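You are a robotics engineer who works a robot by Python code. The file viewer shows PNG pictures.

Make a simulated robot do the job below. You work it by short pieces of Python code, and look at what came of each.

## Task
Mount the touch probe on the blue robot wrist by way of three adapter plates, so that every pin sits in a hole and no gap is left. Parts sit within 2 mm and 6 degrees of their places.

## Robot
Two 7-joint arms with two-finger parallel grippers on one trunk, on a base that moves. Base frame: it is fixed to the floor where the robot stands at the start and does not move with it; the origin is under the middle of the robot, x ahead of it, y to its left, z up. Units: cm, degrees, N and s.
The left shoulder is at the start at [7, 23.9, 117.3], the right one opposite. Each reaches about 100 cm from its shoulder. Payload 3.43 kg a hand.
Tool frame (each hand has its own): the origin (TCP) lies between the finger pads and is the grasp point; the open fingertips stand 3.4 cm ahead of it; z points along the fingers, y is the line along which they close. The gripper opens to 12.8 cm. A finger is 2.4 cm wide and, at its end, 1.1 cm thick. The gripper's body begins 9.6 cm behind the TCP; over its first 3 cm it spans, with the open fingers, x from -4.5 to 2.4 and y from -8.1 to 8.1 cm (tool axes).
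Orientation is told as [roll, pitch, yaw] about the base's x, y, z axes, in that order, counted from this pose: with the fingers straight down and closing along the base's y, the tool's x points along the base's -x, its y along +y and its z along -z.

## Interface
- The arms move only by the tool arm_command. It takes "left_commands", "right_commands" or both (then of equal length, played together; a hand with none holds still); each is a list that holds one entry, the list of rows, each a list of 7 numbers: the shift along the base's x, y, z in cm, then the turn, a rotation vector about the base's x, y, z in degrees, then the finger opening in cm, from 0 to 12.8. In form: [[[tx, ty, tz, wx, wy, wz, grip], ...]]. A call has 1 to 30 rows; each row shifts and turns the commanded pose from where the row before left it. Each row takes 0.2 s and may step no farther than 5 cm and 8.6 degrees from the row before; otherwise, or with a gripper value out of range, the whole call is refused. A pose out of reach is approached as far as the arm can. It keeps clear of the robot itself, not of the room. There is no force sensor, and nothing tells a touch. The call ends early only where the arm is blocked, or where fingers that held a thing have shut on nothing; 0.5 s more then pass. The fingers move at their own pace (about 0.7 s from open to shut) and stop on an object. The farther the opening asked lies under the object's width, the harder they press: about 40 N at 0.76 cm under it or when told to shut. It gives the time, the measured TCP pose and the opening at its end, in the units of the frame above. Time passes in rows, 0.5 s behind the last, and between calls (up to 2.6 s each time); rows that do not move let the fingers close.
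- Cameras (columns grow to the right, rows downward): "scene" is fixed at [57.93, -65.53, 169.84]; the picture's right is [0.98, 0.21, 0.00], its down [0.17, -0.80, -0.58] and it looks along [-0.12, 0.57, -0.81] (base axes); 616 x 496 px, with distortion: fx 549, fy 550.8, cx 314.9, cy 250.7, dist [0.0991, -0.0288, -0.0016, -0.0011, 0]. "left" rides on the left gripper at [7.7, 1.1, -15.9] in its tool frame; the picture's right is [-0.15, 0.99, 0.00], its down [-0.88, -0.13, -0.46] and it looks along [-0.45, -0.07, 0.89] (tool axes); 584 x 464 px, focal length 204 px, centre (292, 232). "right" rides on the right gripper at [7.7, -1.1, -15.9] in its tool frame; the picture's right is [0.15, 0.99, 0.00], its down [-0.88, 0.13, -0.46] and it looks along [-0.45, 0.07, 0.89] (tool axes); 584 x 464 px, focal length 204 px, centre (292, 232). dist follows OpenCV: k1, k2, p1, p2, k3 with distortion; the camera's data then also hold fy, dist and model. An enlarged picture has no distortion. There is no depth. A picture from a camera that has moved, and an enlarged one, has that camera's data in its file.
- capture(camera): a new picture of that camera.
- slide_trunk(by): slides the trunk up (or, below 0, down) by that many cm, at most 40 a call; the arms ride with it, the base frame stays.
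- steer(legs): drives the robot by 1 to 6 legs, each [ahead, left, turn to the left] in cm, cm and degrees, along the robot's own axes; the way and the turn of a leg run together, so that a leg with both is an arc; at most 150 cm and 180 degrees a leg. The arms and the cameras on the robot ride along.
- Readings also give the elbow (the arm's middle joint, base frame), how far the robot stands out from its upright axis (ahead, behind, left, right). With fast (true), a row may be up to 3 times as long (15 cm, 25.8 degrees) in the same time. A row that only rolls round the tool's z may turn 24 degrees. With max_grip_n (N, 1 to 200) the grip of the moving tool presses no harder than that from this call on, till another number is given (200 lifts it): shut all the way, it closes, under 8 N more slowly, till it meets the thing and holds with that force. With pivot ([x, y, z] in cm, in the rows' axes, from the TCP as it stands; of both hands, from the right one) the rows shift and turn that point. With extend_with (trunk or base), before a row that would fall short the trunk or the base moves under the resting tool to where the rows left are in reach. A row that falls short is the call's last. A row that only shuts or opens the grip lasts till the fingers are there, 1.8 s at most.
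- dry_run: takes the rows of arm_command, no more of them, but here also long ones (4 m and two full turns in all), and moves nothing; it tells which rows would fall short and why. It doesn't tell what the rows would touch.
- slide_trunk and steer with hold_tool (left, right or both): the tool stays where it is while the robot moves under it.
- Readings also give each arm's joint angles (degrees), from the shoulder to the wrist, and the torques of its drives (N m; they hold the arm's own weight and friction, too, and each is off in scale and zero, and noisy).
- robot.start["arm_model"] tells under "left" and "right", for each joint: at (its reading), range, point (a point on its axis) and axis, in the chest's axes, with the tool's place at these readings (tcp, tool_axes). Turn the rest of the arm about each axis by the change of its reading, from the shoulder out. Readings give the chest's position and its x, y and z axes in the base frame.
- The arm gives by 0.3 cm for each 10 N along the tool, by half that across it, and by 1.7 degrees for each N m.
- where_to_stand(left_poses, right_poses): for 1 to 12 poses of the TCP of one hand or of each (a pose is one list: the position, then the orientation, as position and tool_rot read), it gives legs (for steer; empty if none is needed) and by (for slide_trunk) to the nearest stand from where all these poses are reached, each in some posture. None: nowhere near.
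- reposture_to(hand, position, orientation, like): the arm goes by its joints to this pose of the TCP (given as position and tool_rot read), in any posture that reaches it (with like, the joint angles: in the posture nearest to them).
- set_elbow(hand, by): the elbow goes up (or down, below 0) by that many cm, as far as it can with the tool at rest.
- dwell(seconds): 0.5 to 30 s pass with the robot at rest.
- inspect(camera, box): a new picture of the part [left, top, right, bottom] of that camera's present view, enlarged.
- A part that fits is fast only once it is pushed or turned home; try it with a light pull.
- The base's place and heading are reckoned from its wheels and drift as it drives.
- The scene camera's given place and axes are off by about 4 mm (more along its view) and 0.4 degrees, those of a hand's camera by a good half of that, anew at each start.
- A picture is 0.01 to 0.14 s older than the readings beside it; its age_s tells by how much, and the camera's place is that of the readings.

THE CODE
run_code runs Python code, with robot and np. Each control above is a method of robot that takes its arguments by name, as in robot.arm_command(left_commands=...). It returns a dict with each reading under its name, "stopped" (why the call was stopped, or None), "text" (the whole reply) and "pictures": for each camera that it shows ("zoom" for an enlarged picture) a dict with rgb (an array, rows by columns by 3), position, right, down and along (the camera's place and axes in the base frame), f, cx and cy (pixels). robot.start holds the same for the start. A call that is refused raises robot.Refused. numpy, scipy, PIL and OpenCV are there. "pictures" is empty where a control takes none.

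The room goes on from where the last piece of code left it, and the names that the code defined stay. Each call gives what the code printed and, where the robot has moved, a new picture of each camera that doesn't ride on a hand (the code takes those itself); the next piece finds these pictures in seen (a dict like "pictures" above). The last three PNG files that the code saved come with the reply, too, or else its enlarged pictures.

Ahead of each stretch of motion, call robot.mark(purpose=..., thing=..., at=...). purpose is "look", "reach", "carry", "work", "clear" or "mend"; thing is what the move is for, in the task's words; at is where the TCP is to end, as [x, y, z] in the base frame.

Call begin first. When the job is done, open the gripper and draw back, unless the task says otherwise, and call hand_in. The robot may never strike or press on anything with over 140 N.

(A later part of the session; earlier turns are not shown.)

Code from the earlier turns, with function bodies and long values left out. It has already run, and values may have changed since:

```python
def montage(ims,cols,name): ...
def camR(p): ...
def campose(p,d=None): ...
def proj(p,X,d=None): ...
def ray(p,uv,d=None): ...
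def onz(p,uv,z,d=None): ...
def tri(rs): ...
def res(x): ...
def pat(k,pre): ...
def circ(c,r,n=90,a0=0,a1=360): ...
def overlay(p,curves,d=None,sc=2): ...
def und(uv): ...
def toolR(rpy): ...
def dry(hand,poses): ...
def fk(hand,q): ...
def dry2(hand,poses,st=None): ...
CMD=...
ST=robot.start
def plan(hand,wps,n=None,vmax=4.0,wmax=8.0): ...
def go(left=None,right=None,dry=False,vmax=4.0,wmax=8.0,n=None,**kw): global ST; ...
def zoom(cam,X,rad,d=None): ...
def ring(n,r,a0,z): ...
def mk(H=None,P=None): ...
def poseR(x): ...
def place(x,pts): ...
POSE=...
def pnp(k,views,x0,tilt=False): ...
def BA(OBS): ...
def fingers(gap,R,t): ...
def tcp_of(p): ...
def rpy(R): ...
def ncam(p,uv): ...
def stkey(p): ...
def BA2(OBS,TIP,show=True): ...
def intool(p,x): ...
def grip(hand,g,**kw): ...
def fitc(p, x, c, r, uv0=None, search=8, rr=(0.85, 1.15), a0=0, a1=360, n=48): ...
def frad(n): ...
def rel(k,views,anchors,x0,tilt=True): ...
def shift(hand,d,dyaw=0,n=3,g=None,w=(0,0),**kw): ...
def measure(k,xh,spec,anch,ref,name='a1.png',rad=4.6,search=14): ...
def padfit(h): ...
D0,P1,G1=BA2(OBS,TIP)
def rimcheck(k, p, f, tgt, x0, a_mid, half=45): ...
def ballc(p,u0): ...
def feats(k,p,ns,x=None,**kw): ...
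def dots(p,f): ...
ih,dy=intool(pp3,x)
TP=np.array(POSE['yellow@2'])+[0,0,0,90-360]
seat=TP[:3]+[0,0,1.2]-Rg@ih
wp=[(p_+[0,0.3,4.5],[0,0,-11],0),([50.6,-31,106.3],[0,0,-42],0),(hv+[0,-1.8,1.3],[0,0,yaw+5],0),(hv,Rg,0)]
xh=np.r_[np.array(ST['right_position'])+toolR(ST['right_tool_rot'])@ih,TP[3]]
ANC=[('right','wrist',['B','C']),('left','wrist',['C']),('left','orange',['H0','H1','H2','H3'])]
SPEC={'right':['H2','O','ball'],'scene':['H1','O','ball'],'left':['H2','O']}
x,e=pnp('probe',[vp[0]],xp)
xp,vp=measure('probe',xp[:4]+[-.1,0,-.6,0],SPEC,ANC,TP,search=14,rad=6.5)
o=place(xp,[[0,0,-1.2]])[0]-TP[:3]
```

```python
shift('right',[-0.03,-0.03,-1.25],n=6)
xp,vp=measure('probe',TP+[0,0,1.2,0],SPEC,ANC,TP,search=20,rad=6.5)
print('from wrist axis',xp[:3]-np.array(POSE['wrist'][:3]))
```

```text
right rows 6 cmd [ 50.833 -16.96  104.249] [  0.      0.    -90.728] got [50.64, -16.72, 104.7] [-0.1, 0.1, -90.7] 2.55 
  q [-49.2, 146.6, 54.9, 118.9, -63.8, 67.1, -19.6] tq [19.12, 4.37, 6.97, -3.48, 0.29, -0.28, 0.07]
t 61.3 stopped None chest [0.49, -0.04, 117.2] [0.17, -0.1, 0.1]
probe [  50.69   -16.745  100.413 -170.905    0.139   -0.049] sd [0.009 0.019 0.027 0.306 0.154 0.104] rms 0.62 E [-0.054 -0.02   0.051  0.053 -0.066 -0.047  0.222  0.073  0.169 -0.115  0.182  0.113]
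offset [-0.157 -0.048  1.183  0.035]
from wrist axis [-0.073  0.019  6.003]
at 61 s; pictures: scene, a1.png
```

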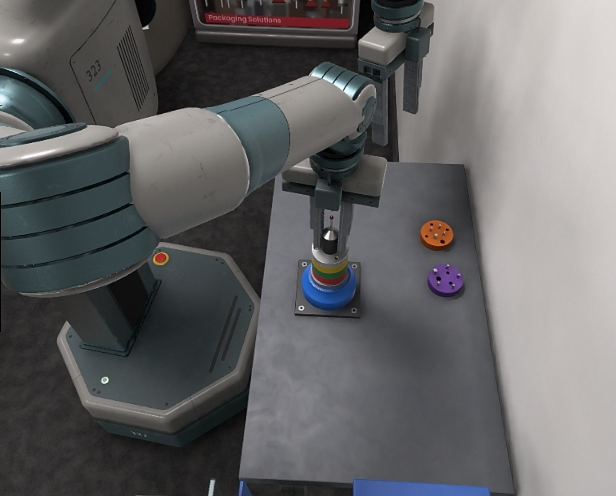

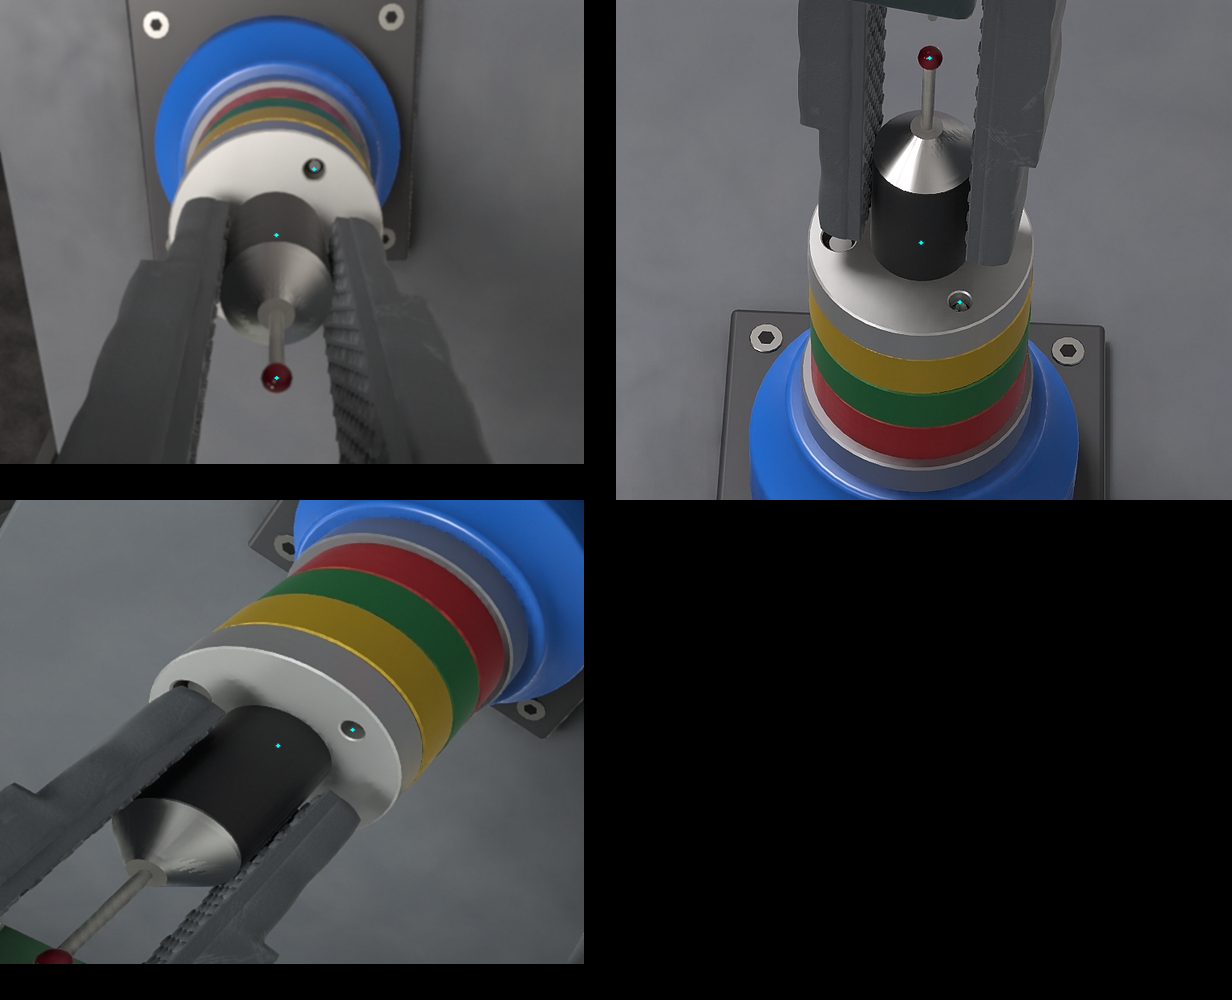

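```python
p_=CMD['right']['p'].copy()
wp=[(p_+[0,-1.2,5],[0,0,-90.7],9),([49,-26,114],[0,0,-80],10),([43,-38,116],[0,0,-55],10)]
go(right=wp,dry=True)
robot.mark(purpose='clear',thing='touch probe',at=[43,-38,116])
grip('right',6.5)
go(right=wp)
xp,vp=measure('probe',xp[:4],{'scene':['H0','H1','O','ball'],'left':['H0','H2','O'],'right':['H0','H1','O']},[('right','wrist',['A','B']),('left','wrist',['C']),('left','orange',['H0','H1','H2','H3'])],TP,search=12,rad=7)
W=np.array(POSE['wrist']);print('from wrist axis',xp[:3]-W[:3])
fin=[zoom(c,W[:3]+[0,0,3.2],5.2) for c in('scene','left','right')]
montage([p['rgb'] for p in fin],2,'a2.png')
p=fin[0]
for nm,z,r_ in(('wrist',0,3.1),('red',1.6,2.9),('green',3.2,2.9),('yellow',4.8,2.9),('probe',6,2.88)):
    u,r,sc=fitc(p,[W[0],W[1],W[2]+z,0],[0,0,0],r_,None,6,(.998,1.002),278-75,278+75,100);print(nm,onz(p,u,W[2]+z,D0['scene'])[:2]-W[:2],round(sc,2))
po=zoom('scene',POSE['orange'][:3],4.5);print('orange',pnp('orange',[(po,feats('orange',po,['H0','H1','H2','H3','P0']))],POSE['orange']),np.array(POSE['orange']))
```

```text
10 every row is in reach
right rows 1 cmd [ 50.833 -16.96  104.249] [  0.      0.    -90.728] got [50.73, -16.59, 104.42] [-0.1, 0.1, -90.7] 6.45 
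  q [-49.4, 146.7, 54.7, 119.1, -64.1, 66.8, -19.4] tq [20.69, 3.04, 8.39, -4.33, 0.09, -0.03, 0.02]
t 62.0 stopped None chest [0.51, -0.03, 117.18] [0.17, -0.1, 0.1]
right rows 10 cmd [ 43. -38. 116.] [  0.   0. -55.] got [42.91, -37.71, 116.26] [0.2, 0.1, -55.0] 10.06 
  q [-33.4, 114.5, 59.9, 120.6, -60.3, 98.4, -73.6] tq [12.91, 12.87, 8.29, -4.91, -0.01, 0.01, 0.0]
t 64.6 stopped None chest [0.4, -0.07, 117.29] [0.17, -0.1, 0.1]
probe [  50.685  -16.75   100.42  -171.145   -0.204   -0.06 ] sd [0.009 0.02  0.028 0.215 0.183 0.131] rms 0.36 E [-0.056 -0.025  0.035  0.045 -0.063 -0.059  0.085  0.051  0.122 -0.023  0.056  0.143]
offset [-0.162 -0.053  1.19  -0.205]
from wrist axis [-0.078  0.015  6.01 ]
wrist [ 0.011 -0.056] 1.23
red [-0.012  0.107] 1.16
green [-0.061  0.116] 1.13
yellow [-0.089  0.068] 1.0
probe [-0.075  0.004] 1.39
orange (array([ 67.884,  -1.885,  89.833, -56.812]), np.float64(0.4292520778937218)) [ 67.884  -1.889  89.842 -56.803]
at 65 s; pictures: scene, a1.png, a2.png
```

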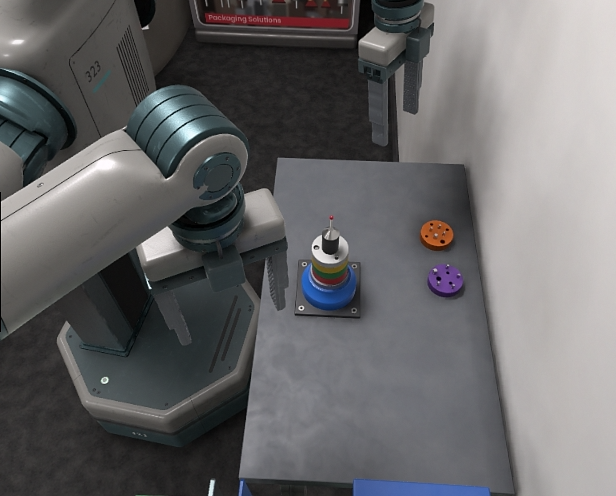

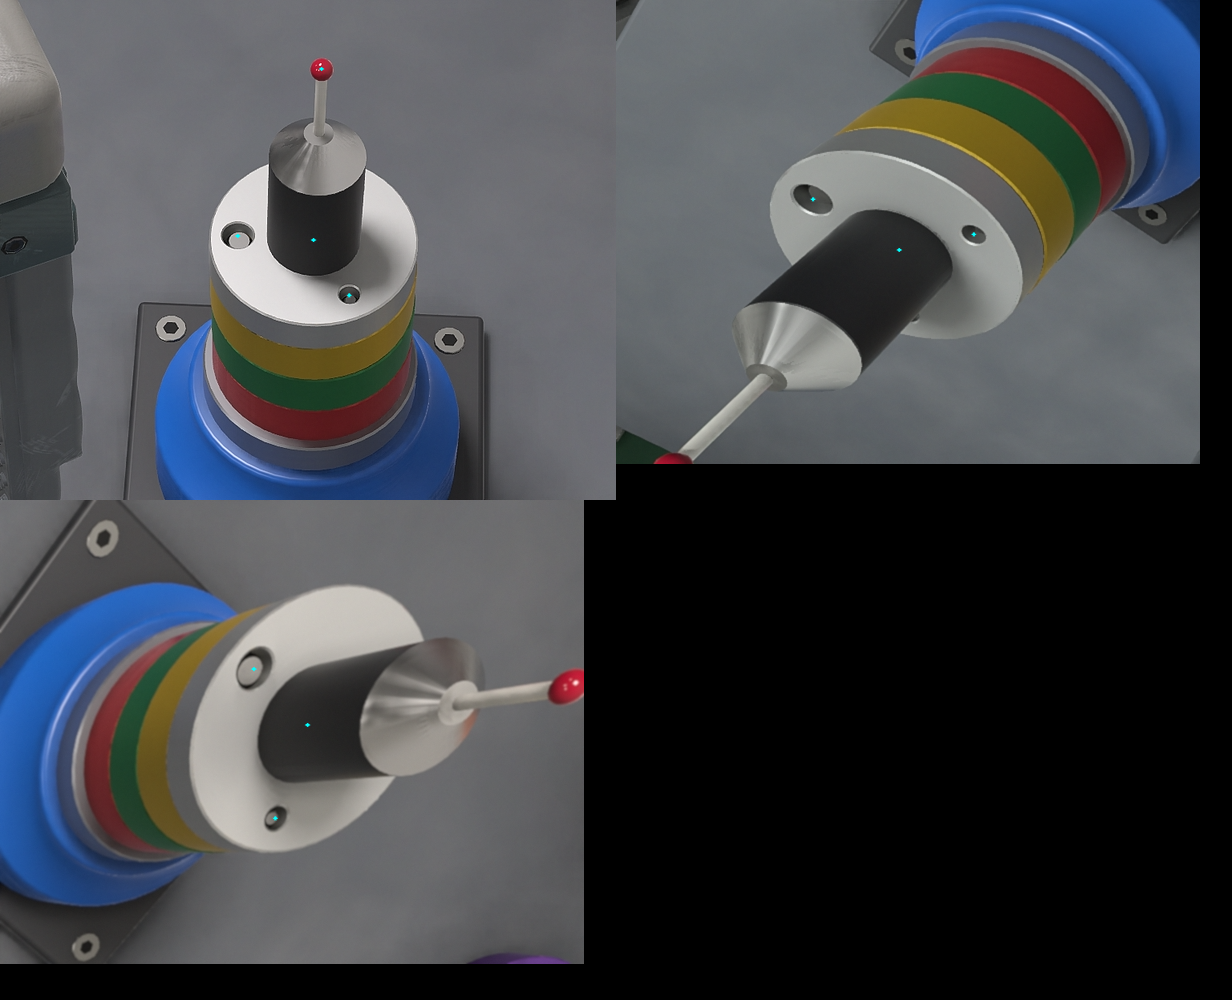

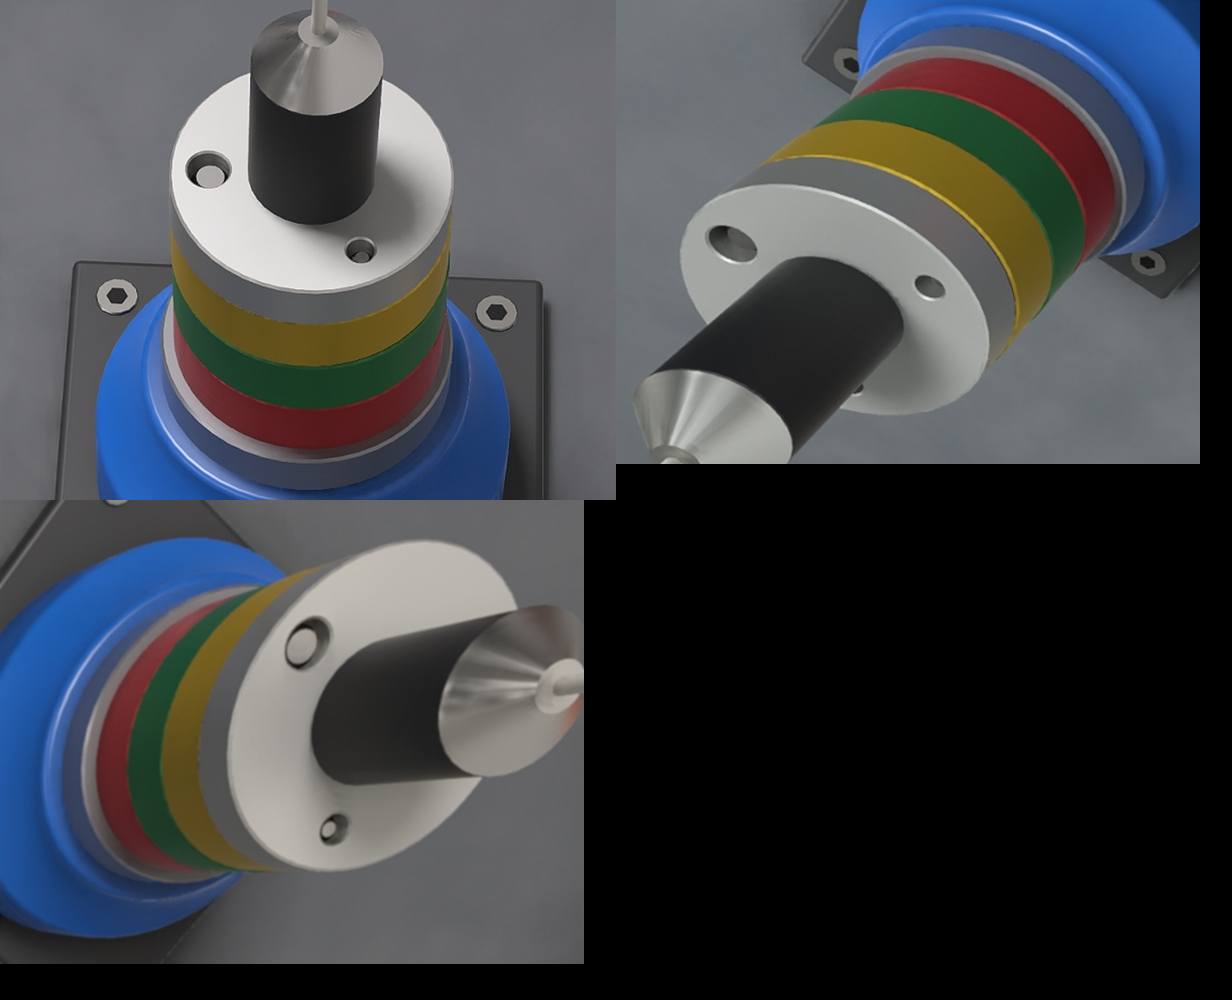

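Request:
hand_in()

```text
Handed in.
```

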